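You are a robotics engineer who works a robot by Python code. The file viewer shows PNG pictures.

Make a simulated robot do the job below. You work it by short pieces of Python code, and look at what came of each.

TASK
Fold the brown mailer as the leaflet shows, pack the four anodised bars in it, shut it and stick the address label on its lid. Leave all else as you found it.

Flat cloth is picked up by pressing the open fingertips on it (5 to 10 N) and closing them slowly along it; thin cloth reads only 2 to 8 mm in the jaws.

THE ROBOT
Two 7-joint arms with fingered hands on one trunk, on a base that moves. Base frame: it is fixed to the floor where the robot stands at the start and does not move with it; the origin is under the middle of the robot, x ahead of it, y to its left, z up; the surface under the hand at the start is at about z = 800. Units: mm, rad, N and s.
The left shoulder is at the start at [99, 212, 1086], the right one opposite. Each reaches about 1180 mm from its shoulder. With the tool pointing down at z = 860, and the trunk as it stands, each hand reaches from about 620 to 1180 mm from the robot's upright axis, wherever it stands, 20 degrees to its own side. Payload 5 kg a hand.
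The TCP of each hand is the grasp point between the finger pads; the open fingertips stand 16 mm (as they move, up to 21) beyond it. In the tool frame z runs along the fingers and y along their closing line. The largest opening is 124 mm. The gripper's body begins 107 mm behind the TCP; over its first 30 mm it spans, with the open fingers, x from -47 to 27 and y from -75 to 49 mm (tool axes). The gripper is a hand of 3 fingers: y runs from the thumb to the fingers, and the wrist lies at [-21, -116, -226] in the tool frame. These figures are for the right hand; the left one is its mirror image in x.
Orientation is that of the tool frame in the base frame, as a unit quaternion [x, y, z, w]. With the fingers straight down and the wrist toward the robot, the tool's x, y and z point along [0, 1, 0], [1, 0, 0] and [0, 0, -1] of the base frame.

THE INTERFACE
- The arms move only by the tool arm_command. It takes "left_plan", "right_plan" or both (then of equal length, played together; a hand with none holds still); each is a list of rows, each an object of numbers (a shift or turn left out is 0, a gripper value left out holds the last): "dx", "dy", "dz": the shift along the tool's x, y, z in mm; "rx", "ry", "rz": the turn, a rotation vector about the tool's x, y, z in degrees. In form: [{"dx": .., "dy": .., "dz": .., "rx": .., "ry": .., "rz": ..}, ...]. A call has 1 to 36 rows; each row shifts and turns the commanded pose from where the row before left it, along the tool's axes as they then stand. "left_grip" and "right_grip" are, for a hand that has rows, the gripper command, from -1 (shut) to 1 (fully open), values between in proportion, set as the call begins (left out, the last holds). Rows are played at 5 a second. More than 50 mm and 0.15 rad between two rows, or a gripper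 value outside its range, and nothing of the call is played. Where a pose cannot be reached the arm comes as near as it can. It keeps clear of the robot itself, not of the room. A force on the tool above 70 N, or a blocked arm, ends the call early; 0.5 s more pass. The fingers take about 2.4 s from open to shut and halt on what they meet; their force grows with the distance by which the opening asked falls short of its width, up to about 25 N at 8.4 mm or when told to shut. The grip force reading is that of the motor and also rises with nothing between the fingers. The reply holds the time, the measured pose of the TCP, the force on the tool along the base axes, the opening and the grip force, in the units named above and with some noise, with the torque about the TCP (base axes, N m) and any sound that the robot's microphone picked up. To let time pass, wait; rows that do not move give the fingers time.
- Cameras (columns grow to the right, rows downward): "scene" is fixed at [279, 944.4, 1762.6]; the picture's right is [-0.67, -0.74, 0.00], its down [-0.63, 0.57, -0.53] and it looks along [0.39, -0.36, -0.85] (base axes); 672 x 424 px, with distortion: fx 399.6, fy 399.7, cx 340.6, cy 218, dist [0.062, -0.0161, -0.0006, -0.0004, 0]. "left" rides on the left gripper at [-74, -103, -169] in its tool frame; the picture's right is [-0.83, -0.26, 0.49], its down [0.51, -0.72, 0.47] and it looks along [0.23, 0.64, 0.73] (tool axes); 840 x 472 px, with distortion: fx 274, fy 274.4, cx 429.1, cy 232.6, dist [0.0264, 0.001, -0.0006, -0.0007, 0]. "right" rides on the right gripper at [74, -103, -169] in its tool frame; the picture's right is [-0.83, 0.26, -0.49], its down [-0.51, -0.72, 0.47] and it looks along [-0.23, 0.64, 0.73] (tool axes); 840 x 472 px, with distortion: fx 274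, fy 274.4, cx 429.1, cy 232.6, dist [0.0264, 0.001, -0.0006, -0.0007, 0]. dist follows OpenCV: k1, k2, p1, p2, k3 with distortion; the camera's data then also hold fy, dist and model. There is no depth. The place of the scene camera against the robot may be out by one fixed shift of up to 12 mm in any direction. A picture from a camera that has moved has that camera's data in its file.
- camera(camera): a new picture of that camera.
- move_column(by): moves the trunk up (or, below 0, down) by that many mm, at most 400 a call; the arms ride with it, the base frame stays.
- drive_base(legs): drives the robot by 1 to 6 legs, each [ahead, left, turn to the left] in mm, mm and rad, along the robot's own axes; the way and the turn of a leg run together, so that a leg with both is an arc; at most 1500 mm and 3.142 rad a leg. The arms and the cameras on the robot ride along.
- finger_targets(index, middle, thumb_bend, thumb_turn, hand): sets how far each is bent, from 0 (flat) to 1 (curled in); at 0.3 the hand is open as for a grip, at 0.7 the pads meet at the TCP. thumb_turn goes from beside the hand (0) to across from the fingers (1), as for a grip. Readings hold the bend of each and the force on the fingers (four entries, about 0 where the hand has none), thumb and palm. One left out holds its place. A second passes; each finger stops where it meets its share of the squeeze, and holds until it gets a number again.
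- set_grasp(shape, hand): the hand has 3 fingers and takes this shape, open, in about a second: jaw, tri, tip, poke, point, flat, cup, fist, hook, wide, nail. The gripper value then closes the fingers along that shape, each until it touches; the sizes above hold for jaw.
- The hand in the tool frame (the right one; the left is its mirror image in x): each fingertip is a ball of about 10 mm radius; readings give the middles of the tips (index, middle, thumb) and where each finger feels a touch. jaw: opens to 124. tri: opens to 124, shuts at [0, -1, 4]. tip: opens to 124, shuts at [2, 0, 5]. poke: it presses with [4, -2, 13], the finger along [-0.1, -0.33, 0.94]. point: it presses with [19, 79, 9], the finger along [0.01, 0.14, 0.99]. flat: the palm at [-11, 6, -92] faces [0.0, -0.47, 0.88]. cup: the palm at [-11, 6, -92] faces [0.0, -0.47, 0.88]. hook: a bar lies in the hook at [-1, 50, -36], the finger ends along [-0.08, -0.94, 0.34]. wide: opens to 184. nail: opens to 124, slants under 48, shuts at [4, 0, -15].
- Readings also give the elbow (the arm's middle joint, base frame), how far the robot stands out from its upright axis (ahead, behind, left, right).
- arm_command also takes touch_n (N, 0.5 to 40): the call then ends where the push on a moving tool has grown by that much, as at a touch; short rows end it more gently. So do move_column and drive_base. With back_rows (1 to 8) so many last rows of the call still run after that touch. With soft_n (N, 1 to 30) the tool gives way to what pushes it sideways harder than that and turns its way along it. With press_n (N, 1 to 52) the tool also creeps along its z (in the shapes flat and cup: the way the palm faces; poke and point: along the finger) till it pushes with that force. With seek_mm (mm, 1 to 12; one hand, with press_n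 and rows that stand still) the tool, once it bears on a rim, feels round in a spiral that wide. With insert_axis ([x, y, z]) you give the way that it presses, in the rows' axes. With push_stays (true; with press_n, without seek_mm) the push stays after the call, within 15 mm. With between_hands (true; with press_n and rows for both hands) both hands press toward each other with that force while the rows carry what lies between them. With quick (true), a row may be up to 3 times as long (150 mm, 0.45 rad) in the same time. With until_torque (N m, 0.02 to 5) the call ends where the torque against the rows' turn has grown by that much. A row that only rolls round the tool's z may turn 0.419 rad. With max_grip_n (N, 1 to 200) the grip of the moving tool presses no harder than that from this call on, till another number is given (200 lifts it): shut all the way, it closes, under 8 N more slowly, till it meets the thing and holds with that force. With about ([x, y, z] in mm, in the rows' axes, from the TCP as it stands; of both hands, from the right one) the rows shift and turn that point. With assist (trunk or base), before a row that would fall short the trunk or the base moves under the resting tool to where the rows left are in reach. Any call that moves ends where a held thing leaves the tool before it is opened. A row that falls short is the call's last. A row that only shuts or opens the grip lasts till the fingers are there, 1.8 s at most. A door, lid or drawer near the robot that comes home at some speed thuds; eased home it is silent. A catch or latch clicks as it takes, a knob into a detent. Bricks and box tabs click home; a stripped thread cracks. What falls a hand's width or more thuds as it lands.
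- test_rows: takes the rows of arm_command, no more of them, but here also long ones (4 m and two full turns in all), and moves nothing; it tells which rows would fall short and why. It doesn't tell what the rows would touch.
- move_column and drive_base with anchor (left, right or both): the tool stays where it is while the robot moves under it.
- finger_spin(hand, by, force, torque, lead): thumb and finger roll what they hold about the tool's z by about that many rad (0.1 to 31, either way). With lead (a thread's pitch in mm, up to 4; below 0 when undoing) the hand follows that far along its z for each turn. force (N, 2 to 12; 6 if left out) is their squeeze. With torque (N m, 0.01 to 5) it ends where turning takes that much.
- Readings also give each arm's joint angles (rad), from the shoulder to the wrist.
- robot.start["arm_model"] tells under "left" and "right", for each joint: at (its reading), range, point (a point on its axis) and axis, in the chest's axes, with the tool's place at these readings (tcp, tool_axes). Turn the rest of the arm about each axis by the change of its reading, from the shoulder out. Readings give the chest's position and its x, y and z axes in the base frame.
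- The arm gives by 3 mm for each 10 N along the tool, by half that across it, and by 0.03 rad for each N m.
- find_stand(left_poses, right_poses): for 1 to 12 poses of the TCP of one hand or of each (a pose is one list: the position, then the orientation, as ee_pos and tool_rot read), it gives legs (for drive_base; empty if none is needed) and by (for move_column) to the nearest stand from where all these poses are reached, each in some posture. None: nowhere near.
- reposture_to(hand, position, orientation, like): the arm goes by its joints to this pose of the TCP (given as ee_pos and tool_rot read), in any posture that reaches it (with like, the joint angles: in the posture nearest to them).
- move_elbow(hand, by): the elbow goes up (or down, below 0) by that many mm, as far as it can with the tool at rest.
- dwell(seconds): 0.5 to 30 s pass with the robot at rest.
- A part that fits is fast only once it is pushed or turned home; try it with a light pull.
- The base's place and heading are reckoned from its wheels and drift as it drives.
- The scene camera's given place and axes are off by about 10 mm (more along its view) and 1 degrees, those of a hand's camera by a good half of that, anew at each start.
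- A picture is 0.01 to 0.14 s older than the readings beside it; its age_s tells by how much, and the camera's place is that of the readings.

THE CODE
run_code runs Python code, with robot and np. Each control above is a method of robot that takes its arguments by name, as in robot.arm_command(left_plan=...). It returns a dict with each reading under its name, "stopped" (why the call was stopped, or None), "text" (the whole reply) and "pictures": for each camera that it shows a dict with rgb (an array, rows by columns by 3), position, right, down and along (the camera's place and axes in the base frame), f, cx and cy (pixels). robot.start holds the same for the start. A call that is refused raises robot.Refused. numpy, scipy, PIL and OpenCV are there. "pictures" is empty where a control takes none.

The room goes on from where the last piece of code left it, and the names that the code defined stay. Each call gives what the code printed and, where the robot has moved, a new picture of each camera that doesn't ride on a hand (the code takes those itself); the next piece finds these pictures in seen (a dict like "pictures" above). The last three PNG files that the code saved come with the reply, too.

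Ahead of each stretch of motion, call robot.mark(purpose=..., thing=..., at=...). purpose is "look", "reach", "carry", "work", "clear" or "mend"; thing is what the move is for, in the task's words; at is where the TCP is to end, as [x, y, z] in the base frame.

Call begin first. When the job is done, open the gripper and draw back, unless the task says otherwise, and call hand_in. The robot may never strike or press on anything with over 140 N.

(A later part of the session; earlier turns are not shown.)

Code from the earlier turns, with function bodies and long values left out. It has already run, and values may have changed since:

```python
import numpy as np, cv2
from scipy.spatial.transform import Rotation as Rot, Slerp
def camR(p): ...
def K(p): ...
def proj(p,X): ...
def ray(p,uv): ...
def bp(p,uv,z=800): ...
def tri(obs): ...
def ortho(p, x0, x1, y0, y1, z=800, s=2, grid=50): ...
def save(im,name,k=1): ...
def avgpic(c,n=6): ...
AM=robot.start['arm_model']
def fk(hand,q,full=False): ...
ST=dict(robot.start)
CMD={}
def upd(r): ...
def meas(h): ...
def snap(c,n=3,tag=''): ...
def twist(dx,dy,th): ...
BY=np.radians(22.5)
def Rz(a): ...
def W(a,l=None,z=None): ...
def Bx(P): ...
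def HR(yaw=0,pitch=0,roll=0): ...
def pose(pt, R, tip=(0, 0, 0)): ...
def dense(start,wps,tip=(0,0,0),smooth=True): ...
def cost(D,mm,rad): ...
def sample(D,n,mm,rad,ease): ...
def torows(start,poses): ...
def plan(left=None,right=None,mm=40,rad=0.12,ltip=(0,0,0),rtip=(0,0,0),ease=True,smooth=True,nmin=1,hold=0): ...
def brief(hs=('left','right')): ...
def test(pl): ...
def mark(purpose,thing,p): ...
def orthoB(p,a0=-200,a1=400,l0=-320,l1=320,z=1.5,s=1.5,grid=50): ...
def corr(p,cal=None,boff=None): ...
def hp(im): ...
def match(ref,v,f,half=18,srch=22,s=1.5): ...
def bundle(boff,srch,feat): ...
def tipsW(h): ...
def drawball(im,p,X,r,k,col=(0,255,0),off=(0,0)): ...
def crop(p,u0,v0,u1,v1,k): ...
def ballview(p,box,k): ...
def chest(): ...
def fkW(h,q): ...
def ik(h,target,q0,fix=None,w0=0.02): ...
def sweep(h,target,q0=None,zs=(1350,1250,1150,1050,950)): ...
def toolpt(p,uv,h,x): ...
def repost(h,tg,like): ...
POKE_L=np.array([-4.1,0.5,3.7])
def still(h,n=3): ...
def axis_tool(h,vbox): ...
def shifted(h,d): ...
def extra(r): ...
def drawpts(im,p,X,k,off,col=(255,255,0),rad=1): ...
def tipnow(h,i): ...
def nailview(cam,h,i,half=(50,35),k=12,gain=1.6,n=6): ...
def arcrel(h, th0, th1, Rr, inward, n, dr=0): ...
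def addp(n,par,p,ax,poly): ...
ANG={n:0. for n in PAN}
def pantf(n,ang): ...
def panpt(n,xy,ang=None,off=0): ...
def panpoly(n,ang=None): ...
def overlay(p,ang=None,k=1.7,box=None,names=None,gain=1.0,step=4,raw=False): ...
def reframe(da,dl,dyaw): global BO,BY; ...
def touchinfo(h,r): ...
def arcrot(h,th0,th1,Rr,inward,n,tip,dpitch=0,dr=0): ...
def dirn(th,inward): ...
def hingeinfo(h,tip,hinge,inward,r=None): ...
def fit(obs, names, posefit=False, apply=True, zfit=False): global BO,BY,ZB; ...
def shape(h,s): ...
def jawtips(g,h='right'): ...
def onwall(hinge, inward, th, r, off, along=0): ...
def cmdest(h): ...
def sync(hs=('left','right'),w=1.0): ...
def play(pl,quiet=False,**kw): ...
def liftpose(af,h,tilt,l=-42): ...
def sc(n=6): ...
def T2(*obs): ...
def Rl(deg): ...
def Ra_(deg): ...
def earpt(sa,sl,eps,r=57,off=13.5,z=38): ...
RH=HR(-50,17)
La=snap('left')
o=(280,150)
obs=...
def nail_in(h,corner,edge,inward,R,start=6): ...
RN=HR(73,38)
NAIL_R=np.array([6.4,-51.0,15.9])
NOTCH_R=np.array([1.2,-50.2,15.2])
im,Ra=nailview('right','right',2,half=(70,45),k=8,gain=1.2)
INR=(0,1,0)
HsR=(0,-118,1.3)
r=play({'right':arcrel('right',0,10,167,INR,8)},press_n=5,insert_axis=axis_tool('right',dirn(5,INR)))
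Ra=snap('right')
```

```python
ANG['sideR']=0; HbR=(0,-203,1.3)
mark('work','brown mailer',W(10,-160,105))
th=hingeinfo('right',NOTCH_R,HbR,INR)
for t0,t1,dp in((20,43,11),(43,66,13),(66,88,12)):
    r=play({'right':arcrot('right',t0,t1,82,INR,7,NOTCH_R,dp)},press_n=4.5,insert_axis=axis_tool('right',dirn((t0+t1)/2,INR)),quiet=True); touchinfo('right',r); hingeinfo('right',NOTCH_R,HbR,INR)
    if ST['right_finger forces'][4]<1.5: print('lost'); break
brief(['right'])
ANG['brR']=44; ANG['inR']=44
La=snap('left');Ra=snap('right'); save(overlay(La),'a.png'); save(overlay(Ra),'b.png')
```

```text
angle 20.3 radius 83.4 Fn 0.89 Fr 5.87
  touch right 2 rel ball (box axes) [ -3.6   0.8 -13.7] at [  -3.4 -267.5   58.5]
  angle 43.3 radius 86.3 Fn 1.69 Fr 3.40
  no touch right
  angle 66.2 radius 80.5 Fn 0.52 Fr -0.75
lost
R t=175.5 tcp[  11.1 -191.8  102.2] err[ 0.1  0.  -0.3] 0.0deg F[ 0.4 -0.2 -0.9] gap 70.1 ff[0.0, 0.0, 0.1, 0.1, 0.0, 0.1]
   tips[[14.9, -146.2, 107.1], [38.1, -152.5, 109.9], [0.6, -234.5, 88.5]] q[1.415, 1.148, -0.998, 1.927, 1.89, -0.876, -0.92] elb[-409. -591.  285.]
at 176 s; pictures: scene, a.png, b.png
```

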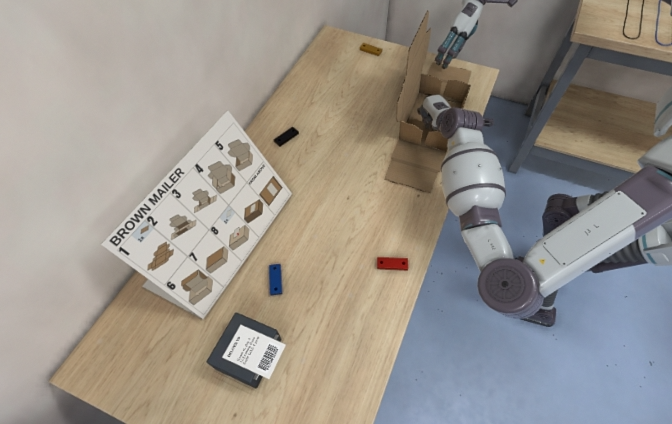

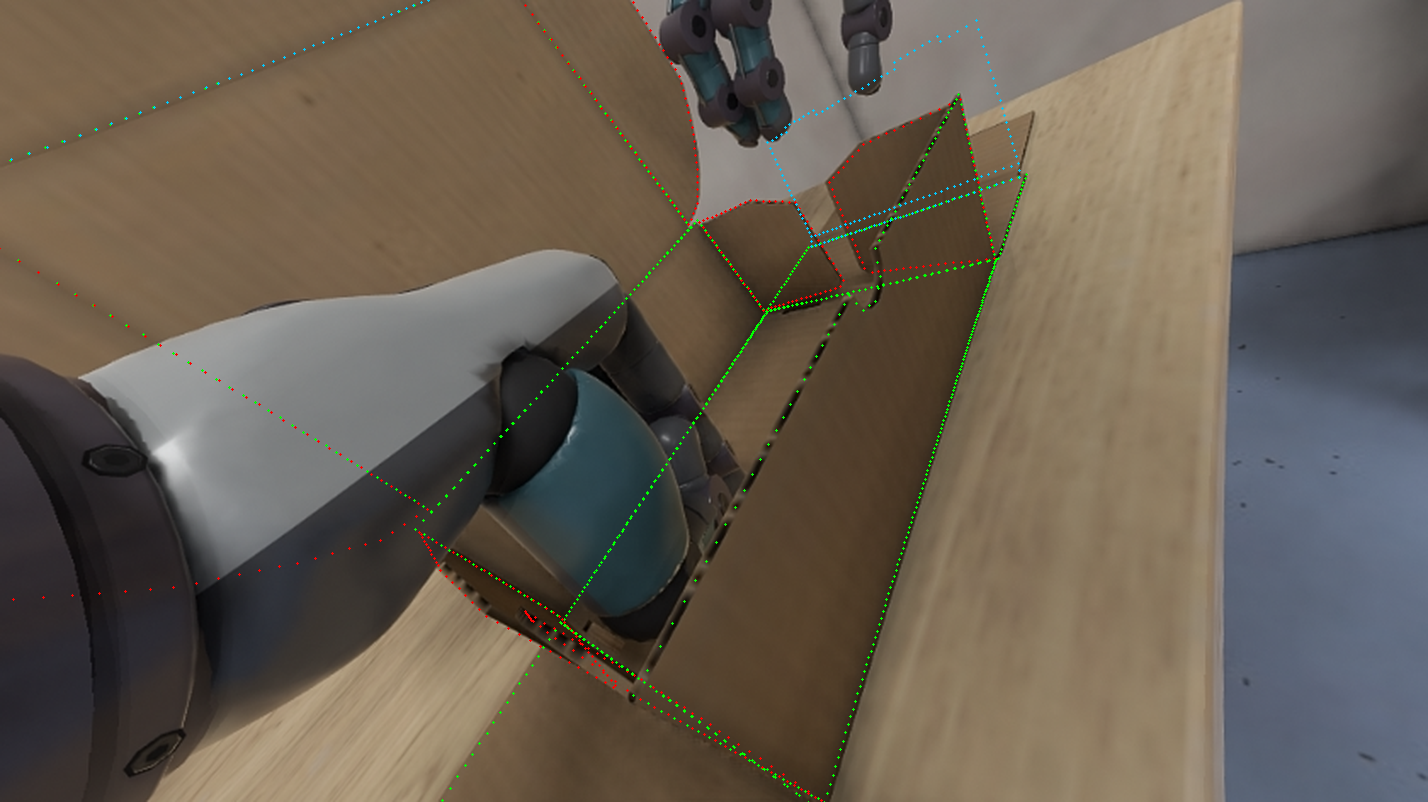

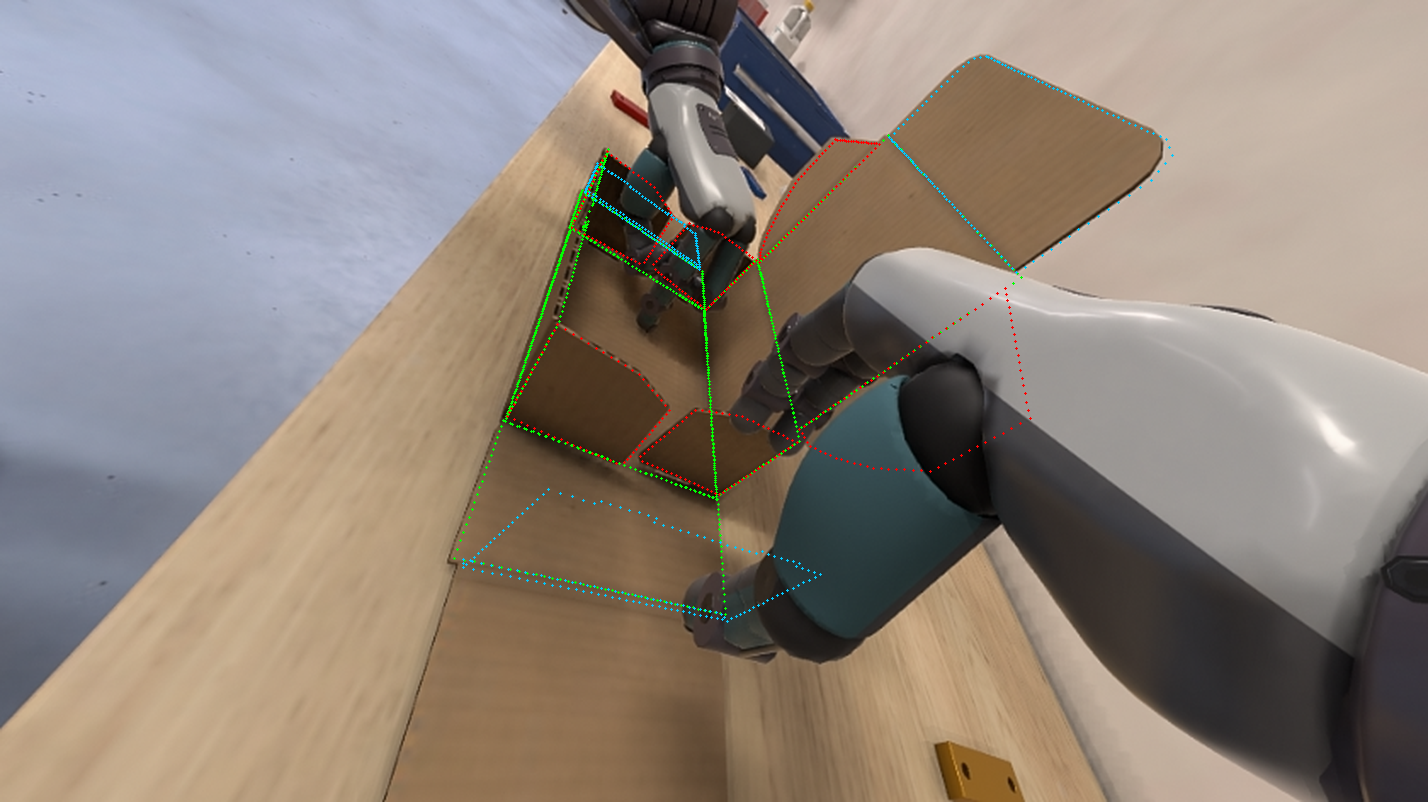

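```python
ANG['brR']=0; ANG['inR']=0
RN=HR(76,38)
w=[pose((-3,-285,55),HR(75,28),NAIL_R),pose((-5,-297,22),RN,NAIL_R),pose((-5,-295,5),RN,NAIL_R)]
mark('mend','brown mailer',w[-1][0])
play(plan(right=w,rtip=NAIL_R,mm=22,rad=0.1))
Ra=snap('right',6); save(overlay(Ra,k=5,box=(280,260,500,400),gain=1.3),'b.png')
```

```text
>> left_still pressing with: 22 | left_touch: [[-6.5, 8.8, 14.9], -, -]
R t=177.4 tcp[   7.5 -266.4   47.5] err[-1.1  0.7 -1.4] 0.2deg F[0.5 0.3 0. ] gap 70.1 ff[0.0, 0.0, 0.0, 0.1, 0.0, 0.1]
   tips[[9.1, -226.8, 70.9], [32.6, -232.7, 71.7], [-1.2, -300.0, 17.3]] q[1.086, 1.133, -0.785, 1.604, 2.55, -1.023, -1.585] elb[-451. -585.  231.]
at 177 s; pictures: scene, b.png
```

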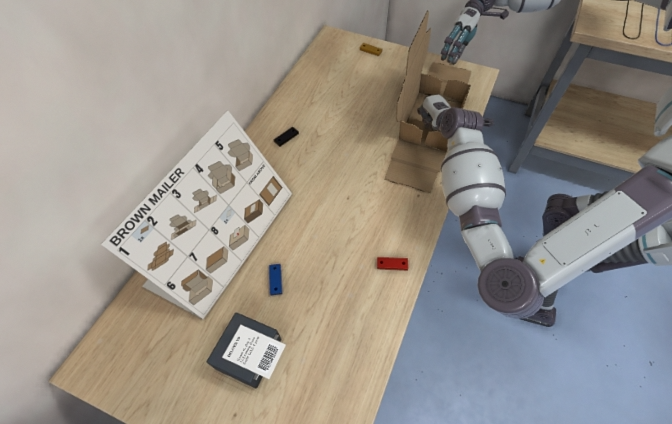

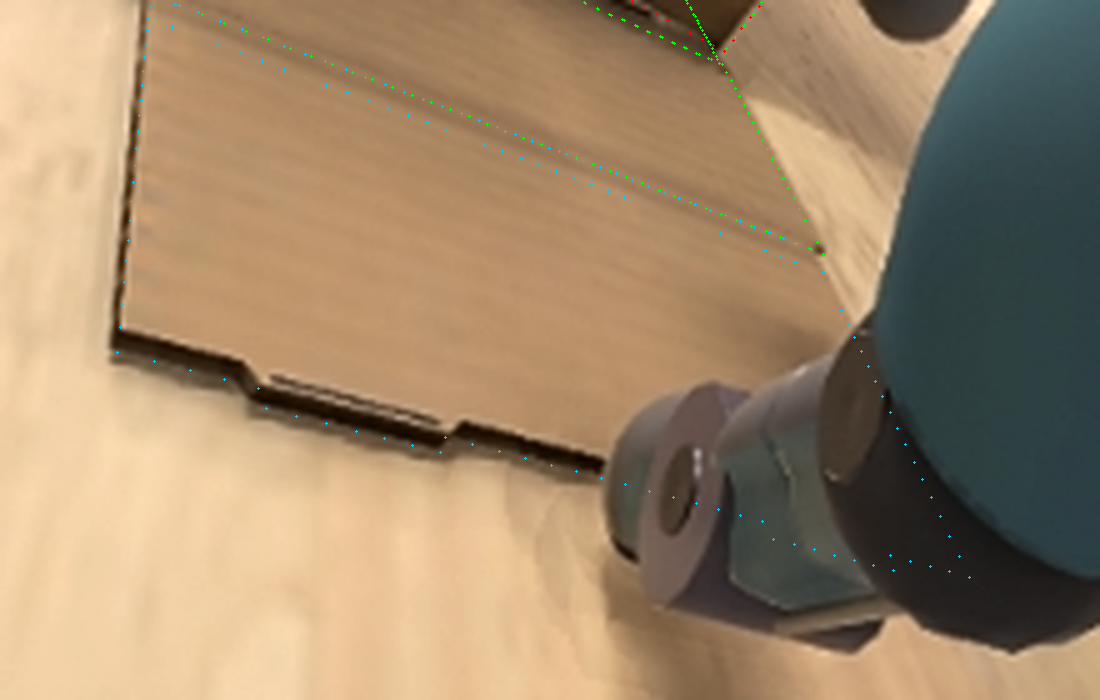

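```python
mark('mend','brown mailer',pose((0,-283,0),RN,NAIL_R)[0])
r=nail_in('right',NAIL_R,(-5,-283.5,-0.5),INR,RN,start=7)
Ra=snap('right',6); save(overlay(Ra,k=5,box=(280,260,500,400),gain=1.3),'b.png')
```

```text
touch right 2 rel ball (box axes) [ -4.1   4.  -12.8] at [  -3.  -292.3    0.3]
  slide 10.7
  touch right 2 rel ball (box axes) [ -3.8   3.7 -12.9] at [  -3.3 -284.8    0.5]
  >> left_mean force: [-7.34, 4.23, 21.66] | left_still pressing with: 22 | left_touch: [[-7.1, 8.6, 14.8], -, -] | right_mean force: [1.34, -4.26, 2.59] | right_touch: [-, -, [4.5, -53.6, 15.5]]
R t=184.2 tcp[   8.4 -253.5   44.1] err[-0.3 -0.6 -1. ] 0.4deg F[-0.7 -4.2  3.4] gap 72.3 ff[0.1, 0.0, 0.0, 0.0, 7.0, 0.0]
   tips[[10.0, -213.6, 67.1], [33.5, -219.5, 67.9], [0.6, -287.2, 11.4]] q[1.087, 1.119, -0.787, 1.621, 2.522, -1.002, -1.562] elb[-447. -582.  225.]
  touch right 2 rel ball (box axes) [ -4.5   2.6 -12.3] at [  -3.9 -284.6   -0.8]
at 184 s; pictures: scene, b.png
```

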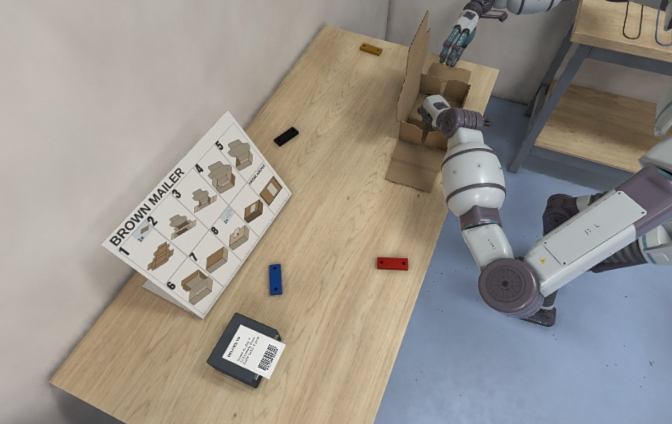

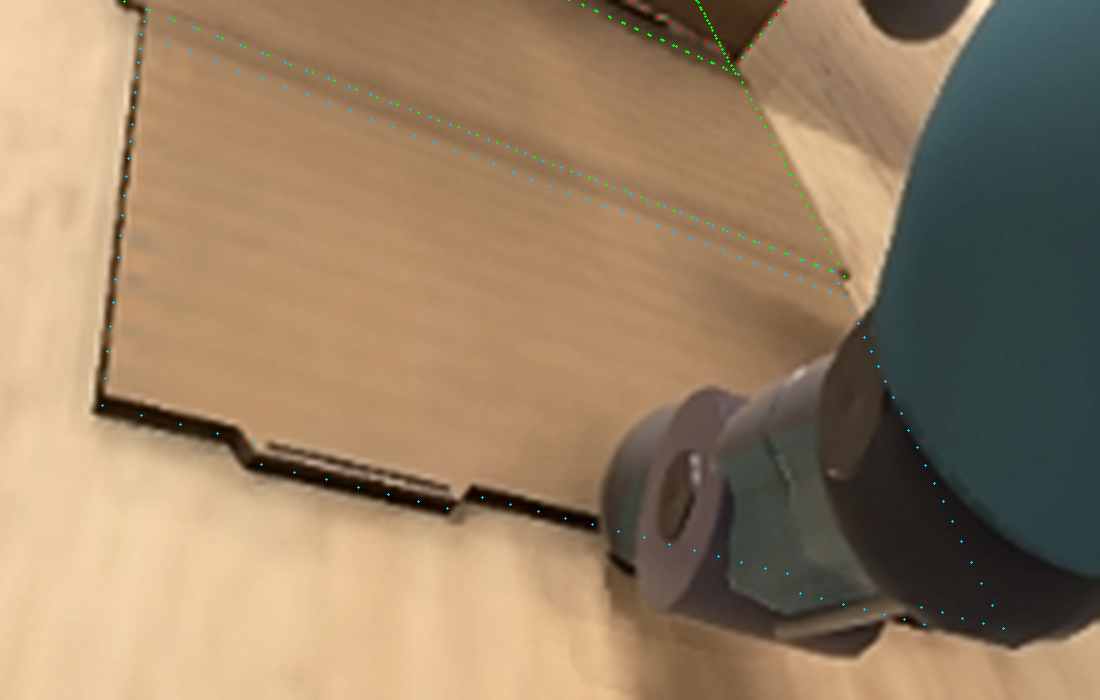

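```python
brief()
im,pR=nailview('right','right',2)
save(im,'a.png')
pR2=snap('right',4); save(overlay(pR2,k=1.7),'b.png')
Sa=sc(); save(overlay(Sa,k=5,box=(290,0,510,200),step=6),'c.png')
print(ANG)
```

```text
L t=184.2 tcp[ 5.2 40.5 14.9] err[-2.5  3.1  6.1] 0.1deg F[-4.9  6.4 21.9] gap 0.0 ff[21.6, 0.0, 0.0, 0.0, 0.0, 0.0]
   tips[[5.5, 34.3, 11.1], [1.0, 64.9, 67.9], [-13.4, 50.0, 61.6]] q[1.203, 0.819, -1.03, 2.128, 0.679, -0.81, 0.394] elb[-295.  582.  148.]
R t=184.2 tcp[   8.4 -253.5   44.1] err[-0.2 -1.1  1.1] 0.0deg F[-0.7 -4.2  3.4] gap 72.3 ff[0.1, 0.0, 0.0, 0.0, 7.0, 0.0]
   tips[[10.0, -213.6, 67.1], [33.5, -219.5, 67.9], [0.6, -287.2, 11.4]] q[1.087, 1.119, -0.787, 1.621, 2.522, -1.002, -1.562] elb[-447. -582.  225.]
{'base': 0.0, 'front': np.float64(86.00226884181751), 'back': 86.5, 'lid': 0.0, 'tuck': 0.0, 'feL': 89, 'beL': 83.5, 'sideL': 0.0, 'brL': 0.0, 'inL': 0.0, 'dfL': 0.0, 'feR': np.float64(82.90937895592084), 'beR': np.float64(90.30487612687284), 'sideR': 0, 'brR': 0, 'inR': 0, 'dfR': 0.0}
at 184 s; pictures: a.png, b.png, c.png
```

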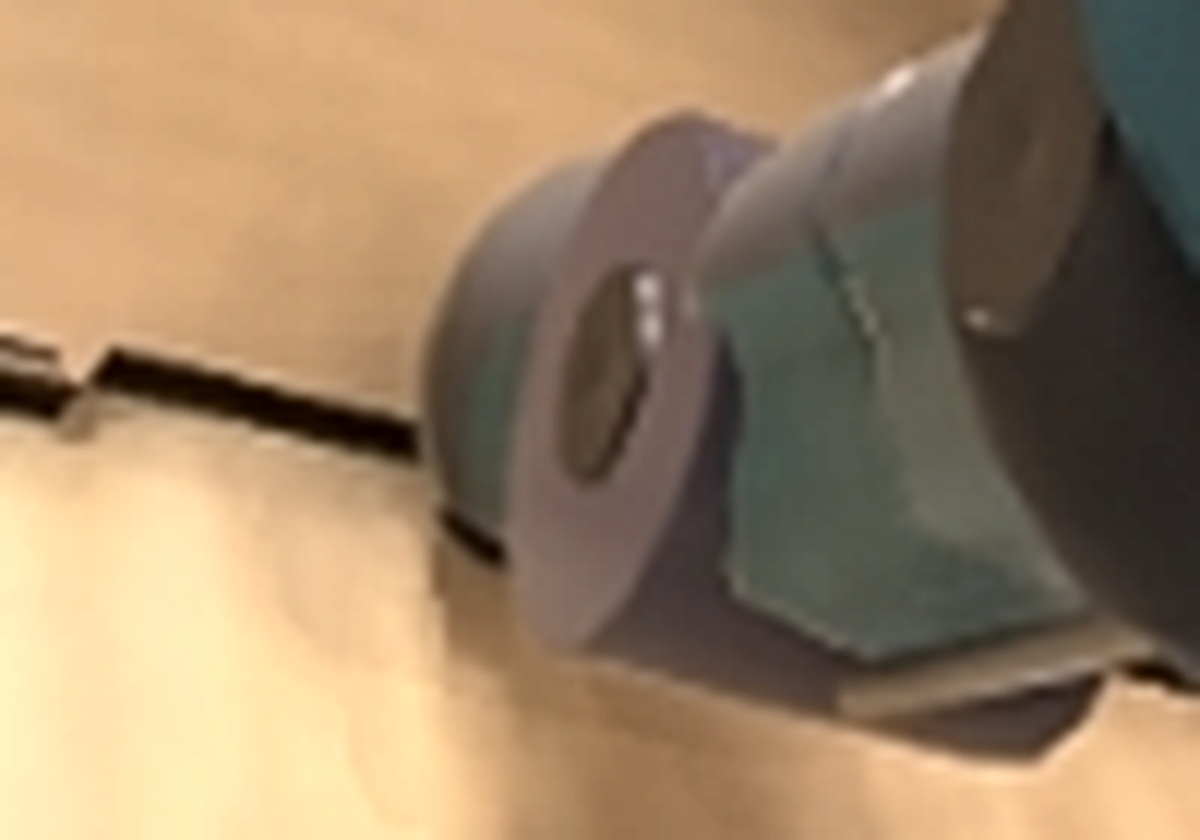

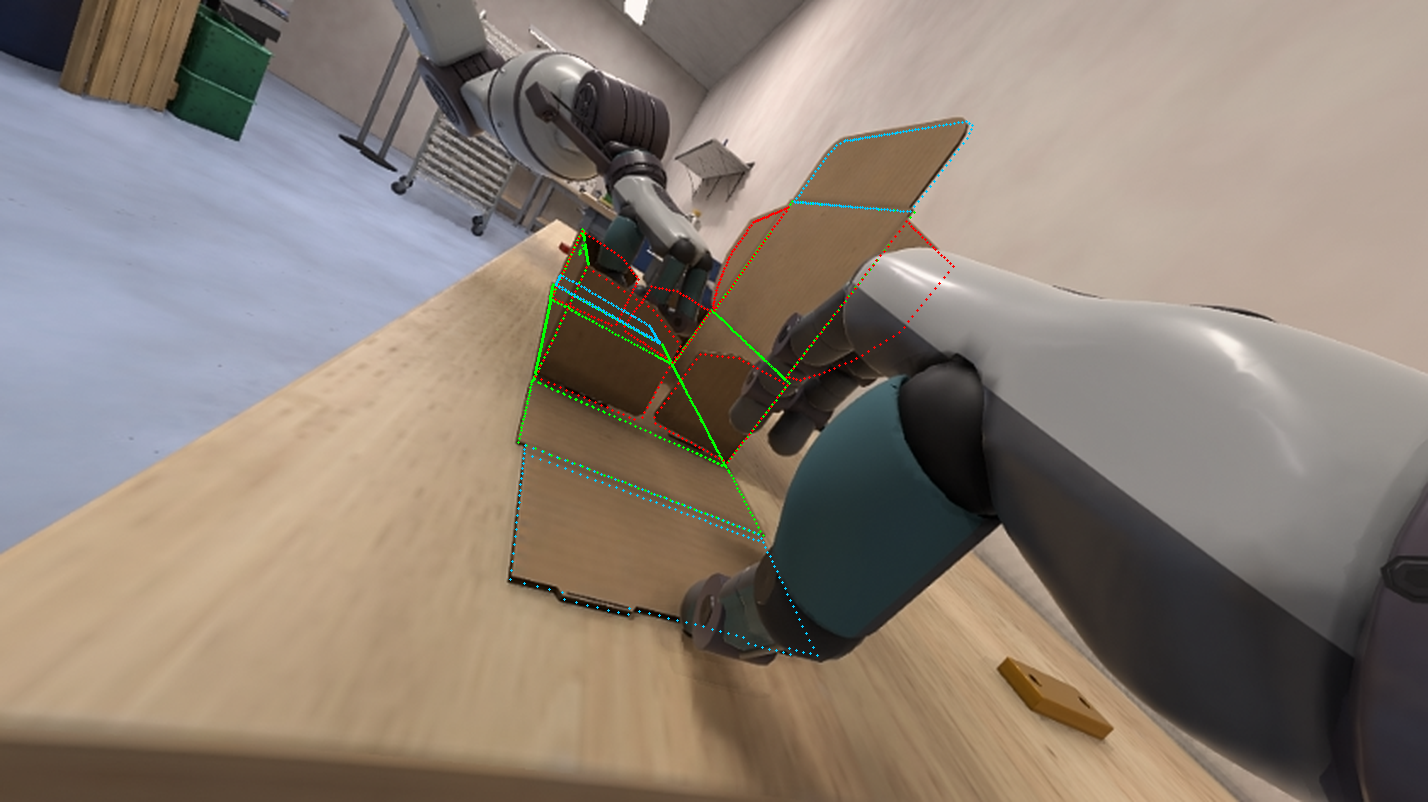

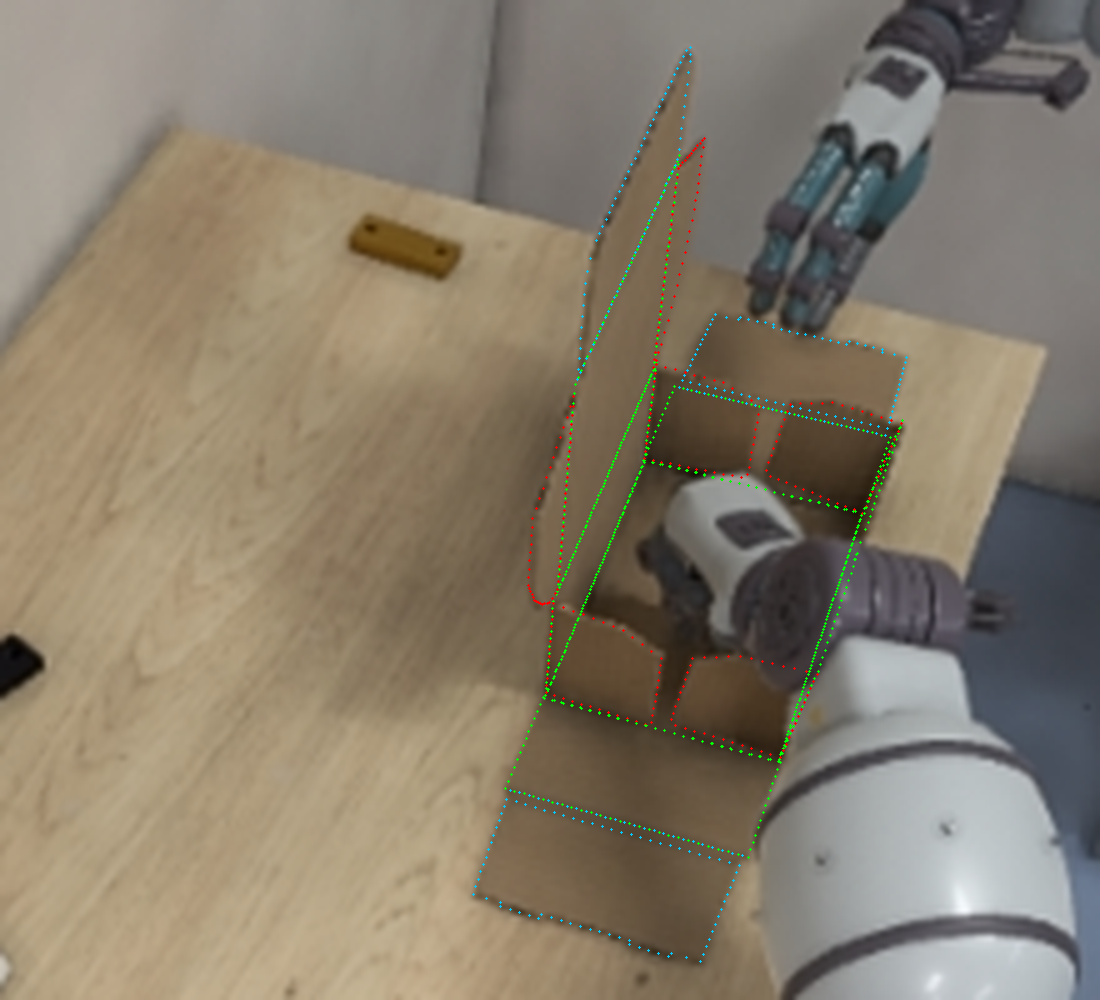

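```python
def rawtouch(h,r):
    for l in r['text'].split('\n'):
        if l.startswith(h+'_touch') or l.startswith(h+'_finger forces') or l.startswith(h+'_mean'): print('  ',l)
mark('work','right side wall of the mailer',W(10,-235,75))
r=play(still('right',4),press_n=7,insert_axis=axis_tool('right',INR))
rawtouch('right',r); touchinfo('right',r)
hingeinfo('right',np.array(NOTCH_R),HbR,INR,r)
```

```text
>> left_mean force: [-7.15, 4.28, 21.64] | left_still pressing with: 22 | left_touch: [[-7.2, 8.8, 14.5], -, -] | right_mean force: [1.76, -5.87, 1.56] | right_touch: [-, -, [4.9, -53.1, 14.7]]
R t=185.5 tcp[   8.2 -253.1   44.2] err[-0.4 -0.7  1.2] 0.3deg F[-1.8 -6.3  0.9] gap 72.4 ff[0.0, 0.0, 0.0, 0.1, 8.1, 0.1]
   tips[[10.0, -213.3, 67.1], [33.5, -219.2, 68.1], [0.0, -287.6, 11.6]] q[1.087, 1.119, -0.787, 1.623, 2.517, -1.0, -1.559] elb[-450. -583.  226.]
   right_mean force: [1.76, -5.87, 1.56]
   right_finger forces: [0.0, 0.0, 0.0, 0.1, 8.1, 0.1]
   right_touch: [-, -, [4.9, -53.1, 14.7]]
  touch right 2 rel ball (box axes) [ -4.6   3.5 -11.4] at [-4.500e+00 -2.841e+02  2.000e-01]
  angle 0.2 radius 79.5 Fn -1.54 Fr 6.06
at 186 s; pictures: scene
```

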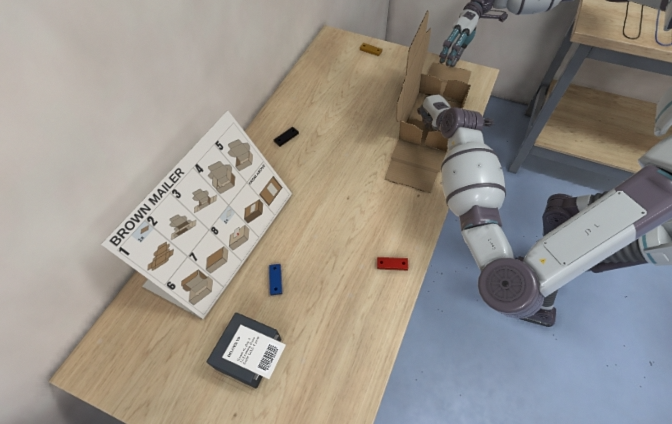

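```python
NR=np.array(NOTCH_R)
ps=arcrot('right',0,14,82,INR,5,NR,dpitch=6)
r=play({'right':ps+[ps[-1]]*2},press_n=6,insert_axis=axis_tool('right',dirn(3,INR)))
rawtouch('right',r); touchinfo('right',r)
hingeinfo('right',NR,HbR,INR,r)
im,p1=nailview('right','right',2); save(im,'a.png')
save(overlay(p1,k=3,box=(250,200,600,450)),'b.png')
```

```text
>> left_mean force: [-6.56, 4.1, 21.78] | left_still pressing with: 22 | left_touch: [[-7.9, 8.4, 15.6], -, -] | right_mean force: [1.6, -5.29, 0.74] | right_touch: [-, -, [4.8, -50.8, 15.1]]
R t=187.4 tcp[   7.2 -249.9   60.8] err[-1.4 -4.9  0.8] 0.3deg F[-1.2 -5.4  0.4] gap 69.7 ff[0.0, 0.1, 0.0, 0.1, 5.4, 0.1]
   tips[[8.8, -207.9, 79.6], [32.4, -213.7, 81.2], [-0.9, -285.5, 34.9]] q[1.148, 1.148, -0.819, 1.691, 2.405, -0.963, -1.45] elb[-444. -588.  246.]
   right_mean force: [1.6, -5.29, 0.74]
   right_finger forces: [0.0, 0.1, 0.0, 0.1, 5.4, 0.1]
   right_touch: [-, -, [4.8, -50.8, 15.1]]
  touch right 2 rel ball (box axes) [ -3.8   2.4 -13.9] at [  -4.7 -283.1   21. ]
  angle 14.0 radius 82.9 Fn 0.60 Fr 5.48
at 187 s; pictures: scene, a.png, b.png
```

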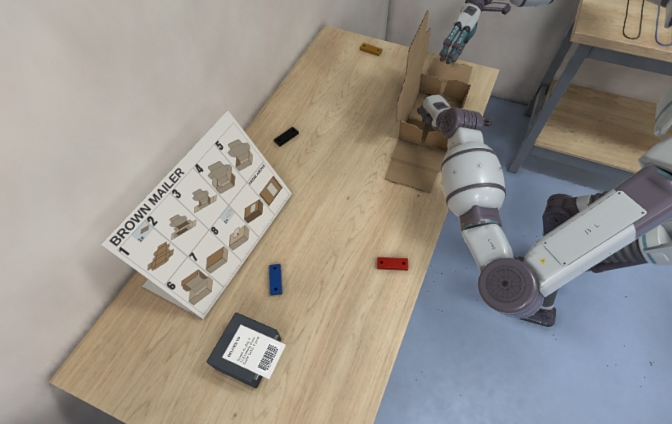

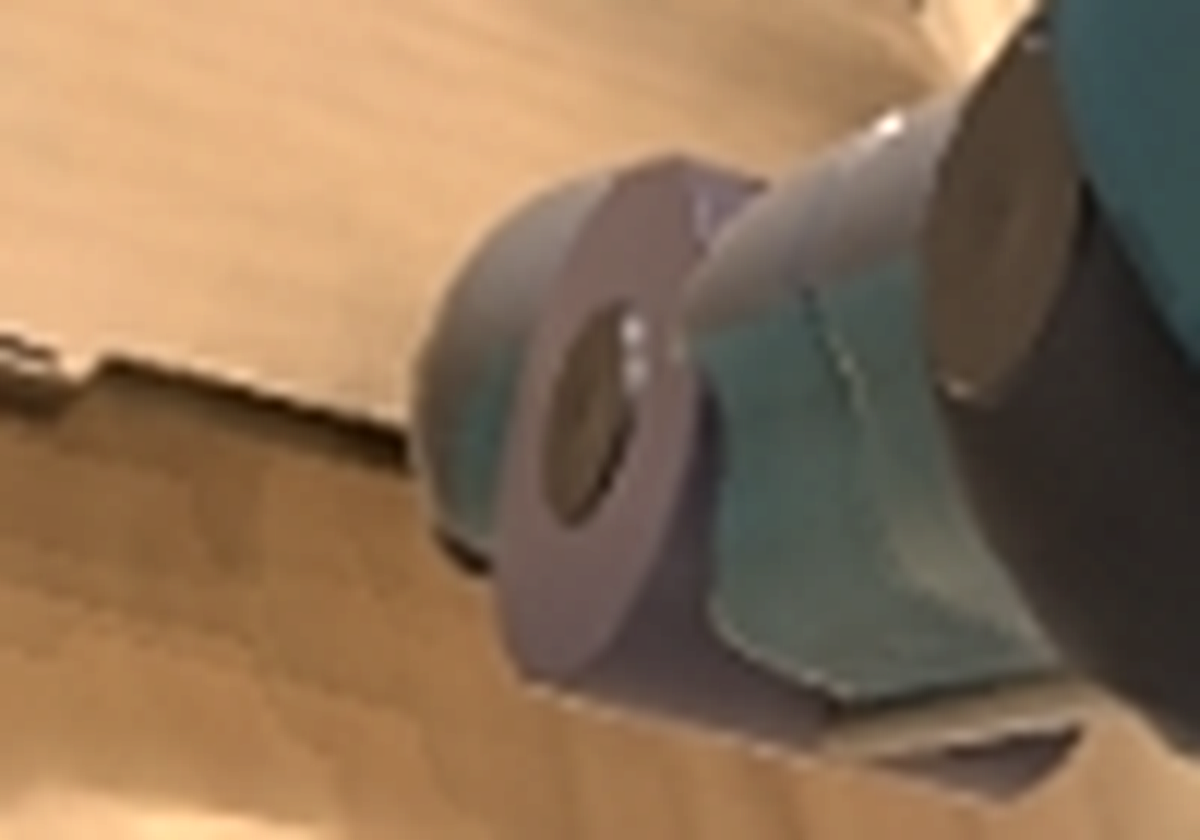

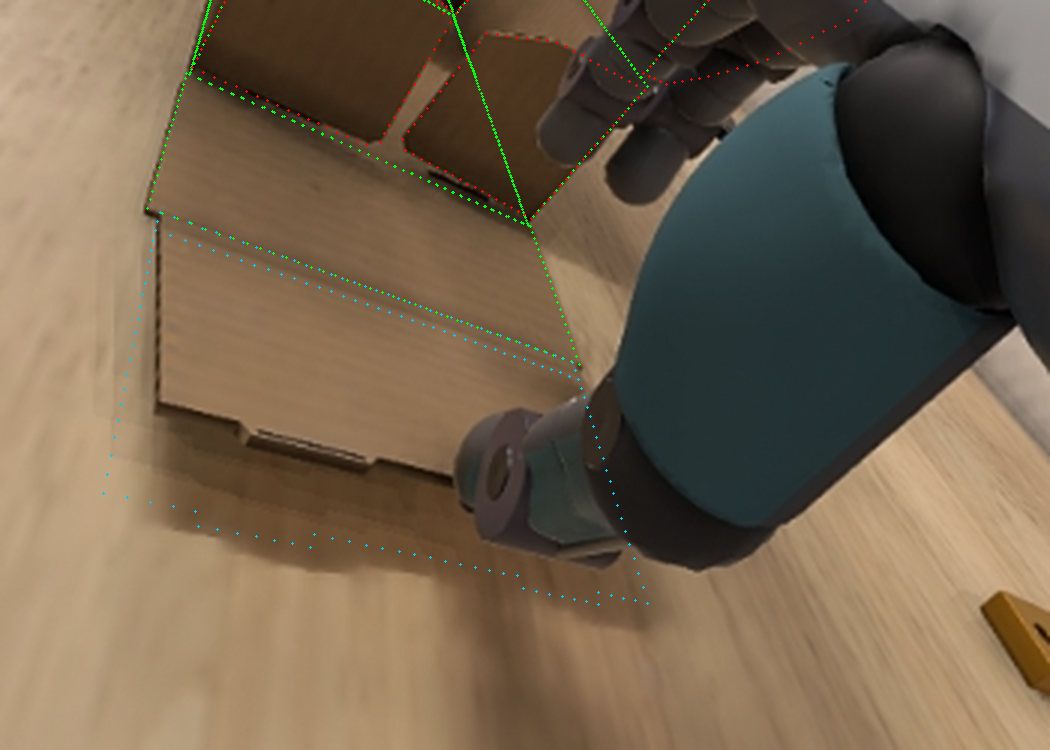

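```python
def edgeP(th,inward):
    t=np.radians(th); inward=np.array(inward,float)
    return -inward*(199+8*np.cos(t/2)+78*np.cos(t))+np.array([0,0,1.3+8*np.sin(t/2)+78*np.sin(t)])
def lipseg(h,th0,th1,n,tip,inward,dpitch):
    inward=np.array(inward,float); p0,R0_=CMD[h]; c0=p0+R0_@tip; out=[]
    ax=Rz(BY)@np.cross([0,0,1.],inward)
    for t in np.linspace(0,1,n+1)[1:]:
        c=c0+Rz(BY)@(edgeP(th0+(th1-th0)*t,inward)-edgeP(th0,inward))
        R=Rot.from_rotvec(ax*np.radians(dpitch*t)).as_matrix()@R0_
        out.append((c-R@tip,R))
    return out
def lipinfo(h,tip,inward):
    p,R=meas(h); c=Bx(p+R@tip); inward=np.array(inward,float)
    ths=np.arange(-5,170,0.5); E=np.array([edgeP(t,inward) for t in ths]); c2=inward*(c@inward)+np.array([0,0,c[2]])
    i=np.argmin(np.linalg.norm(E-c2,axis=1)); th=ths[i]
    F=np.array(ST[h+'_contact_force'])@Rz(BY)
    nrm=inward*np.sin(np.radians(th))+np.array([0,0,np.cos(np.radians(th))])
    dr=(E[i]-c2)@dirn(th,inward)
    print(f'  th {th} dr {dr:.1f} Fn {-F@nrm:.2f} Fr {-F@dirn(th,inward):.2f}'); return th,dr,-F@dirn(th,inward)
# reach check of the whole arc first
full=lipseg('right',14,112,24,NR,INR,17)
test({'right':full})
for q in full[::4]+[full[-1]]:
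    print(Bx(q[0]).round(), [Bx(q[0]+q[1]@t).round().tolist() for t in jawtips(0.15)])
```

```text
test: every row is in reach
right fingertips at the last pose, as now bent (base frame): [[856.0, -11.0, 917.0], [879.0, -5.0, 919.0], [885.0, -94.0, 895.0]]
[   7. -247.   66.] [[9.0, -204.0, 85.0], [32.0, -210.0, 86.0], [-1.0, -283.0, 38.0]]
[   7. -235.   85.] [[9.0, -191.0, 102.0], [32.0, -197.0, 103.0], [-1.0, -272.0, 59.0]]
[   7. -218.  100.] [[9.0, -173.0, 116.0], [32.0, -179.0, 117.0], [-1.0, -256.0, 77.0]]
[   7. -196.  111.] [[9.0, -151.0, 124.0], [32.0, -157.0, 125.0], [-1.0, -236.0, 89.0]]
[   7. -173.  115.] [[9.0, -127.0, 126.0], [32.0, -132.0, 128.0], [-1.0, -214.0, 96.0]]
[   7. -148.  114.] [[9.0, -102.0, 122.0], [32.0, -107.0, 124.0], [-1.0, -190.0, 96.0]]
[   7. -130.  108.] [[9.0, -84.0, 115.0], [32.0, -89.0, 117.0], [-1.0, -173.0, 92.0]]
at 187 s; pictures: scene
```

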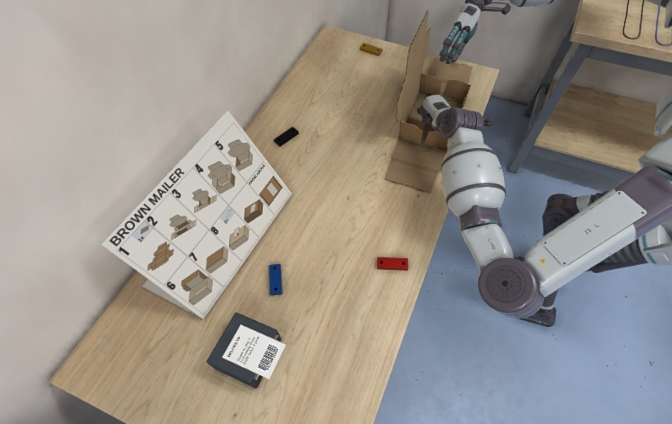

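```python
mark('work','right side wall of the mailer',Bx(full[-1][0])*0+full[-1][0])
segs=[(14,38),(38,62),(62,86),(86,112)]
for (a,b) in segs:
    ps=lipseg('right',a,b,6,NR,INR,17*(b-a)/98)
    r=play({'right':ps},quiet=True,press_n=10,insert_axis=axis_tool('right',dirn((a+b)/2-2,INR)))
    rawtouch('right',r)
    th,dr,Fr=lipinfo('right',NR,INR); print('  gap',ST['right_finger_gap'],'t',ST['time_s'])
    if r['stopped'] or Fr<4 or dr<-7: print('lost?'); break
brief()
p1=snap('right',3); save(overlay(p1,k=1.7),'b.png')
```

```text
right_finger forces: [0.0, 0.1, 0.0, 0.0, 8.1, 0.0]
   right_touch: [-, -, [5.2, -52.4, 15.0]]
  th 38.5 dr -0.2 Fn 1.20 Fr 7.93
  gap 70.6 t 189.0
   right_finger forces: [0.0, 0.1, 0.1, 0.0, 7.4, 0.1]
   right_touch: [-, -, [7.1, -48.4, 15.9]]
  th 63.5 dr 1.1 Fn 1.32 Fr 7.25
  gap 69.1 t 190.8
   right_finger forces: [0.0, 0.0, 0.0, 0.0, 6.8, 0.1]
   right_touch: [-, -, [3.4, -50.2, 15.2]]
  th 89.0 dr -3.3 Fn 1.71 Fr 5.73
  gap 72.1 t 192.5
   right_finger forces: [0.0, 0.1, 0.0, 0.1, 3.8, 0.0]
   right_touch: [-, -, [0.8, -48.4, 13.2]]
  th 119.0 dr -6.8 Fn 0.80 Fr 2.64
  gap 71.1 t 194.3
lost?
L t=194.3 tcp[ 5.3 38.9 13.2] err[-2.3  1.5  4.4] 0.1deg F[-4.2  5.9 20.7] gap 0.0 ff[21.0, 0.0, 0.1, 0.1, 0.0, 0.1]
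   tips[[6.1, 33.0, 9.9], [1.1, 63.4, 66.2], [-13.2, 48.4, 59.9]] q[1.203, 0.819, -1.03, 2.128, 0.679, -0.81, 0.394] elb[-295.  582.  148.]
R t=194.3 tcp[   7.3 -124.6   98.2] err[-0.1 -0.   0.8] 0.0deg F[-0.1  0.6  2.7] gap 71.1 ff[0.0, 0.1, 0.0, 0.1, 3.8, 0.0]
   tips[[9.0, -79.0, 103.9], [32.6, -84.1, 106.9], [-1.4, -167.7, 83.4]] q[1.415, 1.04, -0.997, 1.943, 1.813, -0.899, -0.827] elb[-373. -563.  257.]
at 194 s; pictures: scene, b.png
```

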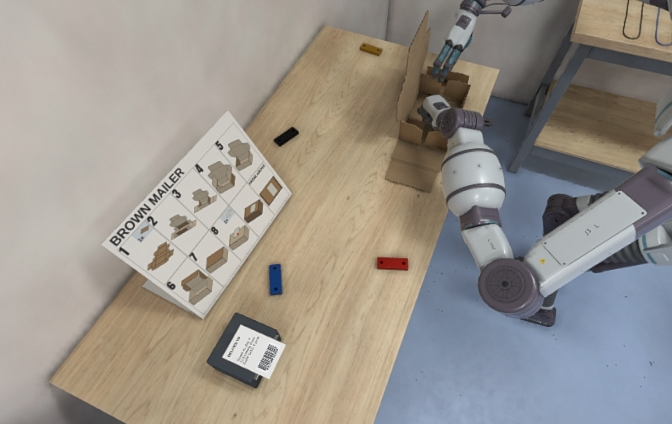

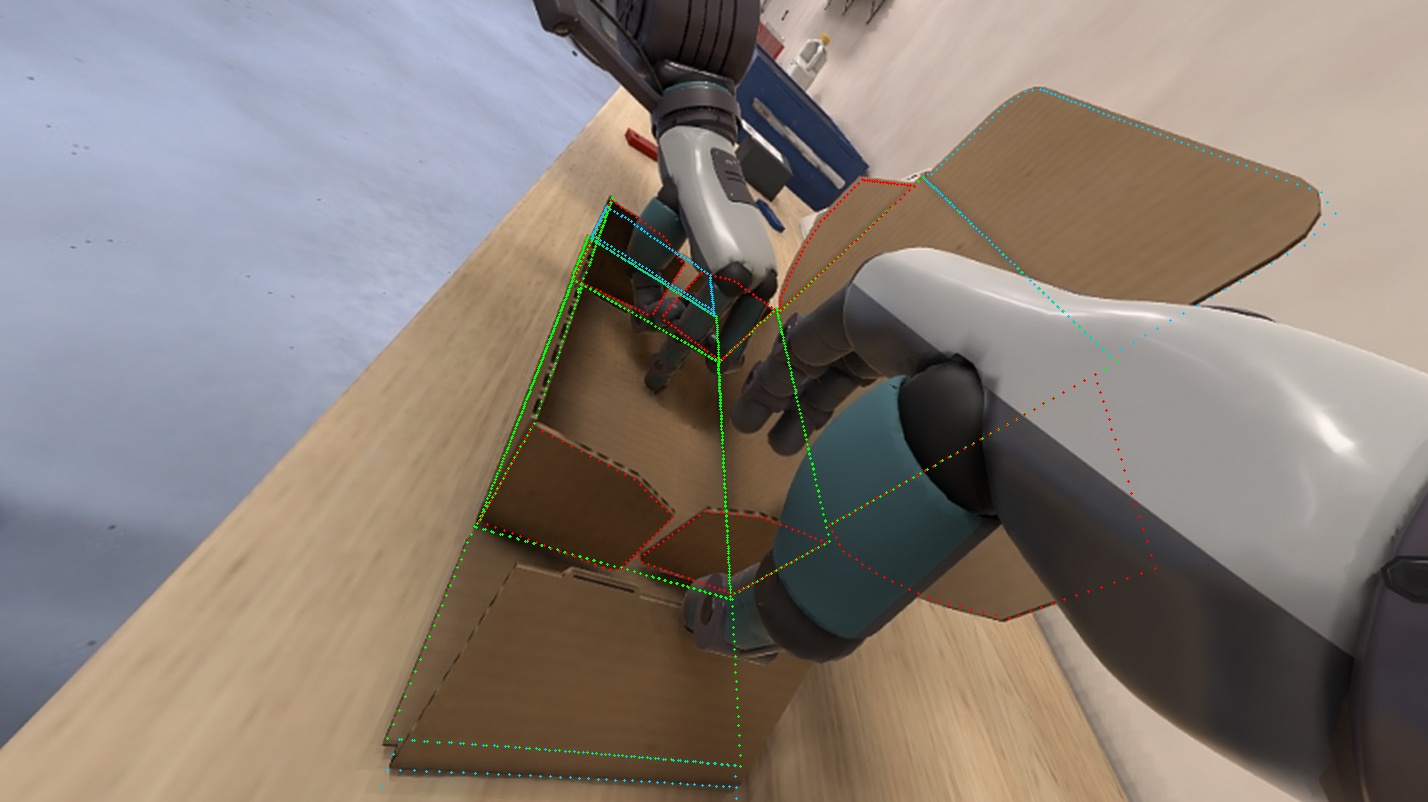

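```python
def e2(x): x=np.radians(x); return np.array([-np.cos(x),np.sin(x)])
def n2(x): x=np.radians(x); return np.array([-np.sin(x),-np.cos(x)])
def lipP(th,c1,c2,d,off=11): return np.array([0,1.3])+81*e2(th)+8*e2(th+c1)+d*e2(th+c1+c2)+off*n2(th+c1+c2)
def uz(h,uzp,a=0):
    s=1 if h=='right' else -1
    return np.array([a,s*(uzp[0]-118),uzp[1]])
def touz(h,b):
    s=1 if h=='right' else -1
    return np.array([s*b[1]+118,b[2]])
def thpose(h,uzp,a,yaw,pitch,g):
    s=1 if h=='right' else -1
    return pose(uz(h,uzp,a),HR(s*yaw,pitch),jawtips(g,h)[2])
def tipsuz(h,q,g): return [touz(h,Bx(q[0]+q[1]@t)).round(1).tolist() for t in jawtips(g,h)]
print(ST['right_fingertips'],ST['right_finger bend'] if 'right_finger bend' in ST else [k for k in ST if k.startswith('right')])
g=0.15
way=[((-55,81.5),40,78),((-60,77),42,78),(lipP(0,31,85,66),42,79),(lipP(0,26,79,42),42,80),(lipP(0,21,73,24),42,80),(lipP(0,18,70,15),42,80)]
W1=[thpose('right',p,-1,y,pt,g) for p,pt,y in way]
for q in W1: print(tipsuz('right',q,g))
```

```text
[[8.0, 45.0, 5.6], [-16.3, 45.5, 4.9], [0.3, -46.3, 2.7]] ['right_ee_pos', 'right_tool_rot', 'right_contact_force', 'right_ft_torque', 'right_finger_gap', 'right_gripper_force', 'right_shape', 'right_bend', 'right_finger forces', 'right_fingertips', 'right_joint angles', 'right_elbow', "right joints allow a turn about the tool's z of", 'right_mean force', 'right_touch', 'right_still pressing with']
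[[15.9, 140.2], [11.2, 139.8], [-55.0, 81.5]]
[[8.9, 138.1], [4.1, 137.7], [-60.0, 77.0]]
[[0.2, 130.7], [-4.2, 130.3], [-68.8, 69.6]]
[[-18.9, 109.3], [-22.8, 109.0], [-87.9, 48.2]]
[[-28.7, 90.0], [-32.6, 89.6], [-97.8, 28.9]]
[[-31.1, 79.5], [-35.0, 79.1], [-100.1, 18.4]]
at 194 s; pictures: none, as the robot has not moved
```

```python
def follow(h,poses,q0=None,every=1):
    q=np.array(ST[h+'_joint angles']) if q0 is None else np.array(q0)
    for i,t in enumerate(poses):
        q,e,m,pts=ik(h,t,q,None,3.0)
        if i%every==0 or i==len(poses)-1: print('  ',i,q.round(2),f'err {e:.1f} margin {m:.2f} elbow',Bx(pts[3]).round(),'wrist',Bx(pts[5]).round())
    return q
print(AM['right']['range'])
q=follow('right',W1)
raise_=[thpose('right',lipP(th,18+8*t,70-10*t,15-9*t),-1,80+5*t,42-32*t,g) for t in np.linspace(0,1,9)[1:] for th in [88*t]]
q=follow('right',raise_,q)
for qq in raise_: print(tipsuz('right',qq,g))
q=follow('right',[thpose('right',(-12,65),0,88,0,0),thpose('right',(-12,35),0,88,0,-0.8)],q)
```

```text
[[-1.15192, 2.96706], [-0.40143, 2.56563], [-2.56563, 2.56563], [0.03491, 2.51327], [-2.86234, 2.86234], [-2.00713, 2.00713], [-3.00197, 3.00197]]
   0 [ 1.07  1.   -0.65  1.81  2.31 -0.92 -1.27] err 0.1 margin 0.55 elbow [-425. -555.  186.] wrist [ -22. -374.  212.]
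   1 [ 1.04  0.99 -0.63  1.79  2.35 -0.93 -1.32] err 0.0 margin 0.51 elbow [-431. -554.  180.] wrist [ -23. -383.  201.]
   2 [ 1.03  0.99 -0.62  1.77  2.36 -0.97 -1.34] err 0.0 margin 0.50 elbow [-432. -553.  178.] wrist [ -19. -393.  193.]
   3 [ 1.01  0.99 -0.61  1.71  2.39 -1.03 -1.41] err 0.0 margin 0.48 elbow [-436. -551.  173.] wrist [ -16. -412.  172.]
   4 [ 0.99  0.98 -0.61  1.68  2.39 -1.05 -1.45] err 0.0 margin 0.47 elbow [-440. -549.  167.] wrist [ -16. -422.  153.]
   5 [ 0.98  0.97 -0.61  1.66  2.39 -1.05 -1.47] err 0.0 margin 0.47 elbow [-441. -547.  163.] wrist [ -16. -424.  142.]
   0 [ 1.04  0.99 -0.65  1.71  2.33 -1.04 -1.38] err 0.0 margin 0.54 elbow [-431. -553.  179.] wrist [ -12. -410.  174.]
   1 [ 1.1   1.   -0.69  1.75  2.25 -1.03 -1.28] err 0.0 margin 0.61 elbow [-420. -556.  192.] wrist [  -8. -392.  204.]
   2 [ 1.17  1.   -0.73  1.79  2.17 -1.03 -1.18] err 0.0 margin 0.69 elbow [-406. -556.  203.] wrist [  -5. -371.  231.]
   3 [ 1.24  0.99 -0.78  1.82  2.08 -1.04 -1.08] err 0.0 margin 0.69 elbow [-390. -553.  211.] wrist [  -1. -346.  256.]
   4 [ 1.3   0.97 -0.82  1.85  2.   -1.06 -0.98] err 0.0 margin 0.67 elbow [-372. -548.  218.] wrist [   2. -318.  277.]
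   5 [ 1.36  0.94 -0.86  1.87  1.91 -1.08 -0.89] err 0.0 margin 0.64 elbow [-352. -539.  222.] wrist [   5. -288.  294.]
   6 [ 1.42  0.9  -0.91  1.89  1.83 -1.12 -0.8 ] err 0.0 margin 0.63 elbow [-332. -528.  226.] wrist [   8. -256.  306.]
   7 [ 1.46  0.86 -0.96  1.89  1.75 -1.15 -0.72] err 0.0 margin 0.62 elbow [-311. -515.  228.] wrist [  11. -223.  315.]
[[-22.1, 92.3], [-25.7, 91.9], [-95.2, 36.1]]
[[-10.3, 103.7], [-13.7, 103.2], [-87.2, 52.7]]
[[4.0, 113.0], [0.7, 112.6], [-76.3, 67.5]]
[[20.3, 119.9], [17.3, 119.4], [-62.9, 80.0]]
[[38.2, 123.9], [35.5, 123.4], [-47.6, 89.9]]
[[57.3, 124.8], [54.7, 124.3], [-30.7, 96.9]]
[[76.8, 122.4], [74.5, 121.9], [-12.9, 100.6]]
[[96.2, 116.6], [94.2, 116.1], [5.2, 101.1]]
   0 [ 1.5   0.84 -1.04  1.87  1.64 -1.25 -0.73] err 0.0 margin 0.65 elbow [-299. -507.  231.] wrist [  19. -205.  294.]
   1 [ 1.45  0.87 -1.04  1.84  1.65 -1.22 -0.8 ] err 0.0 margin 0.67 elbow [-317. -518.  225.] wrist [  18. -230.  264.]
at 194 s; pictures: none, as the robot has not moved
```

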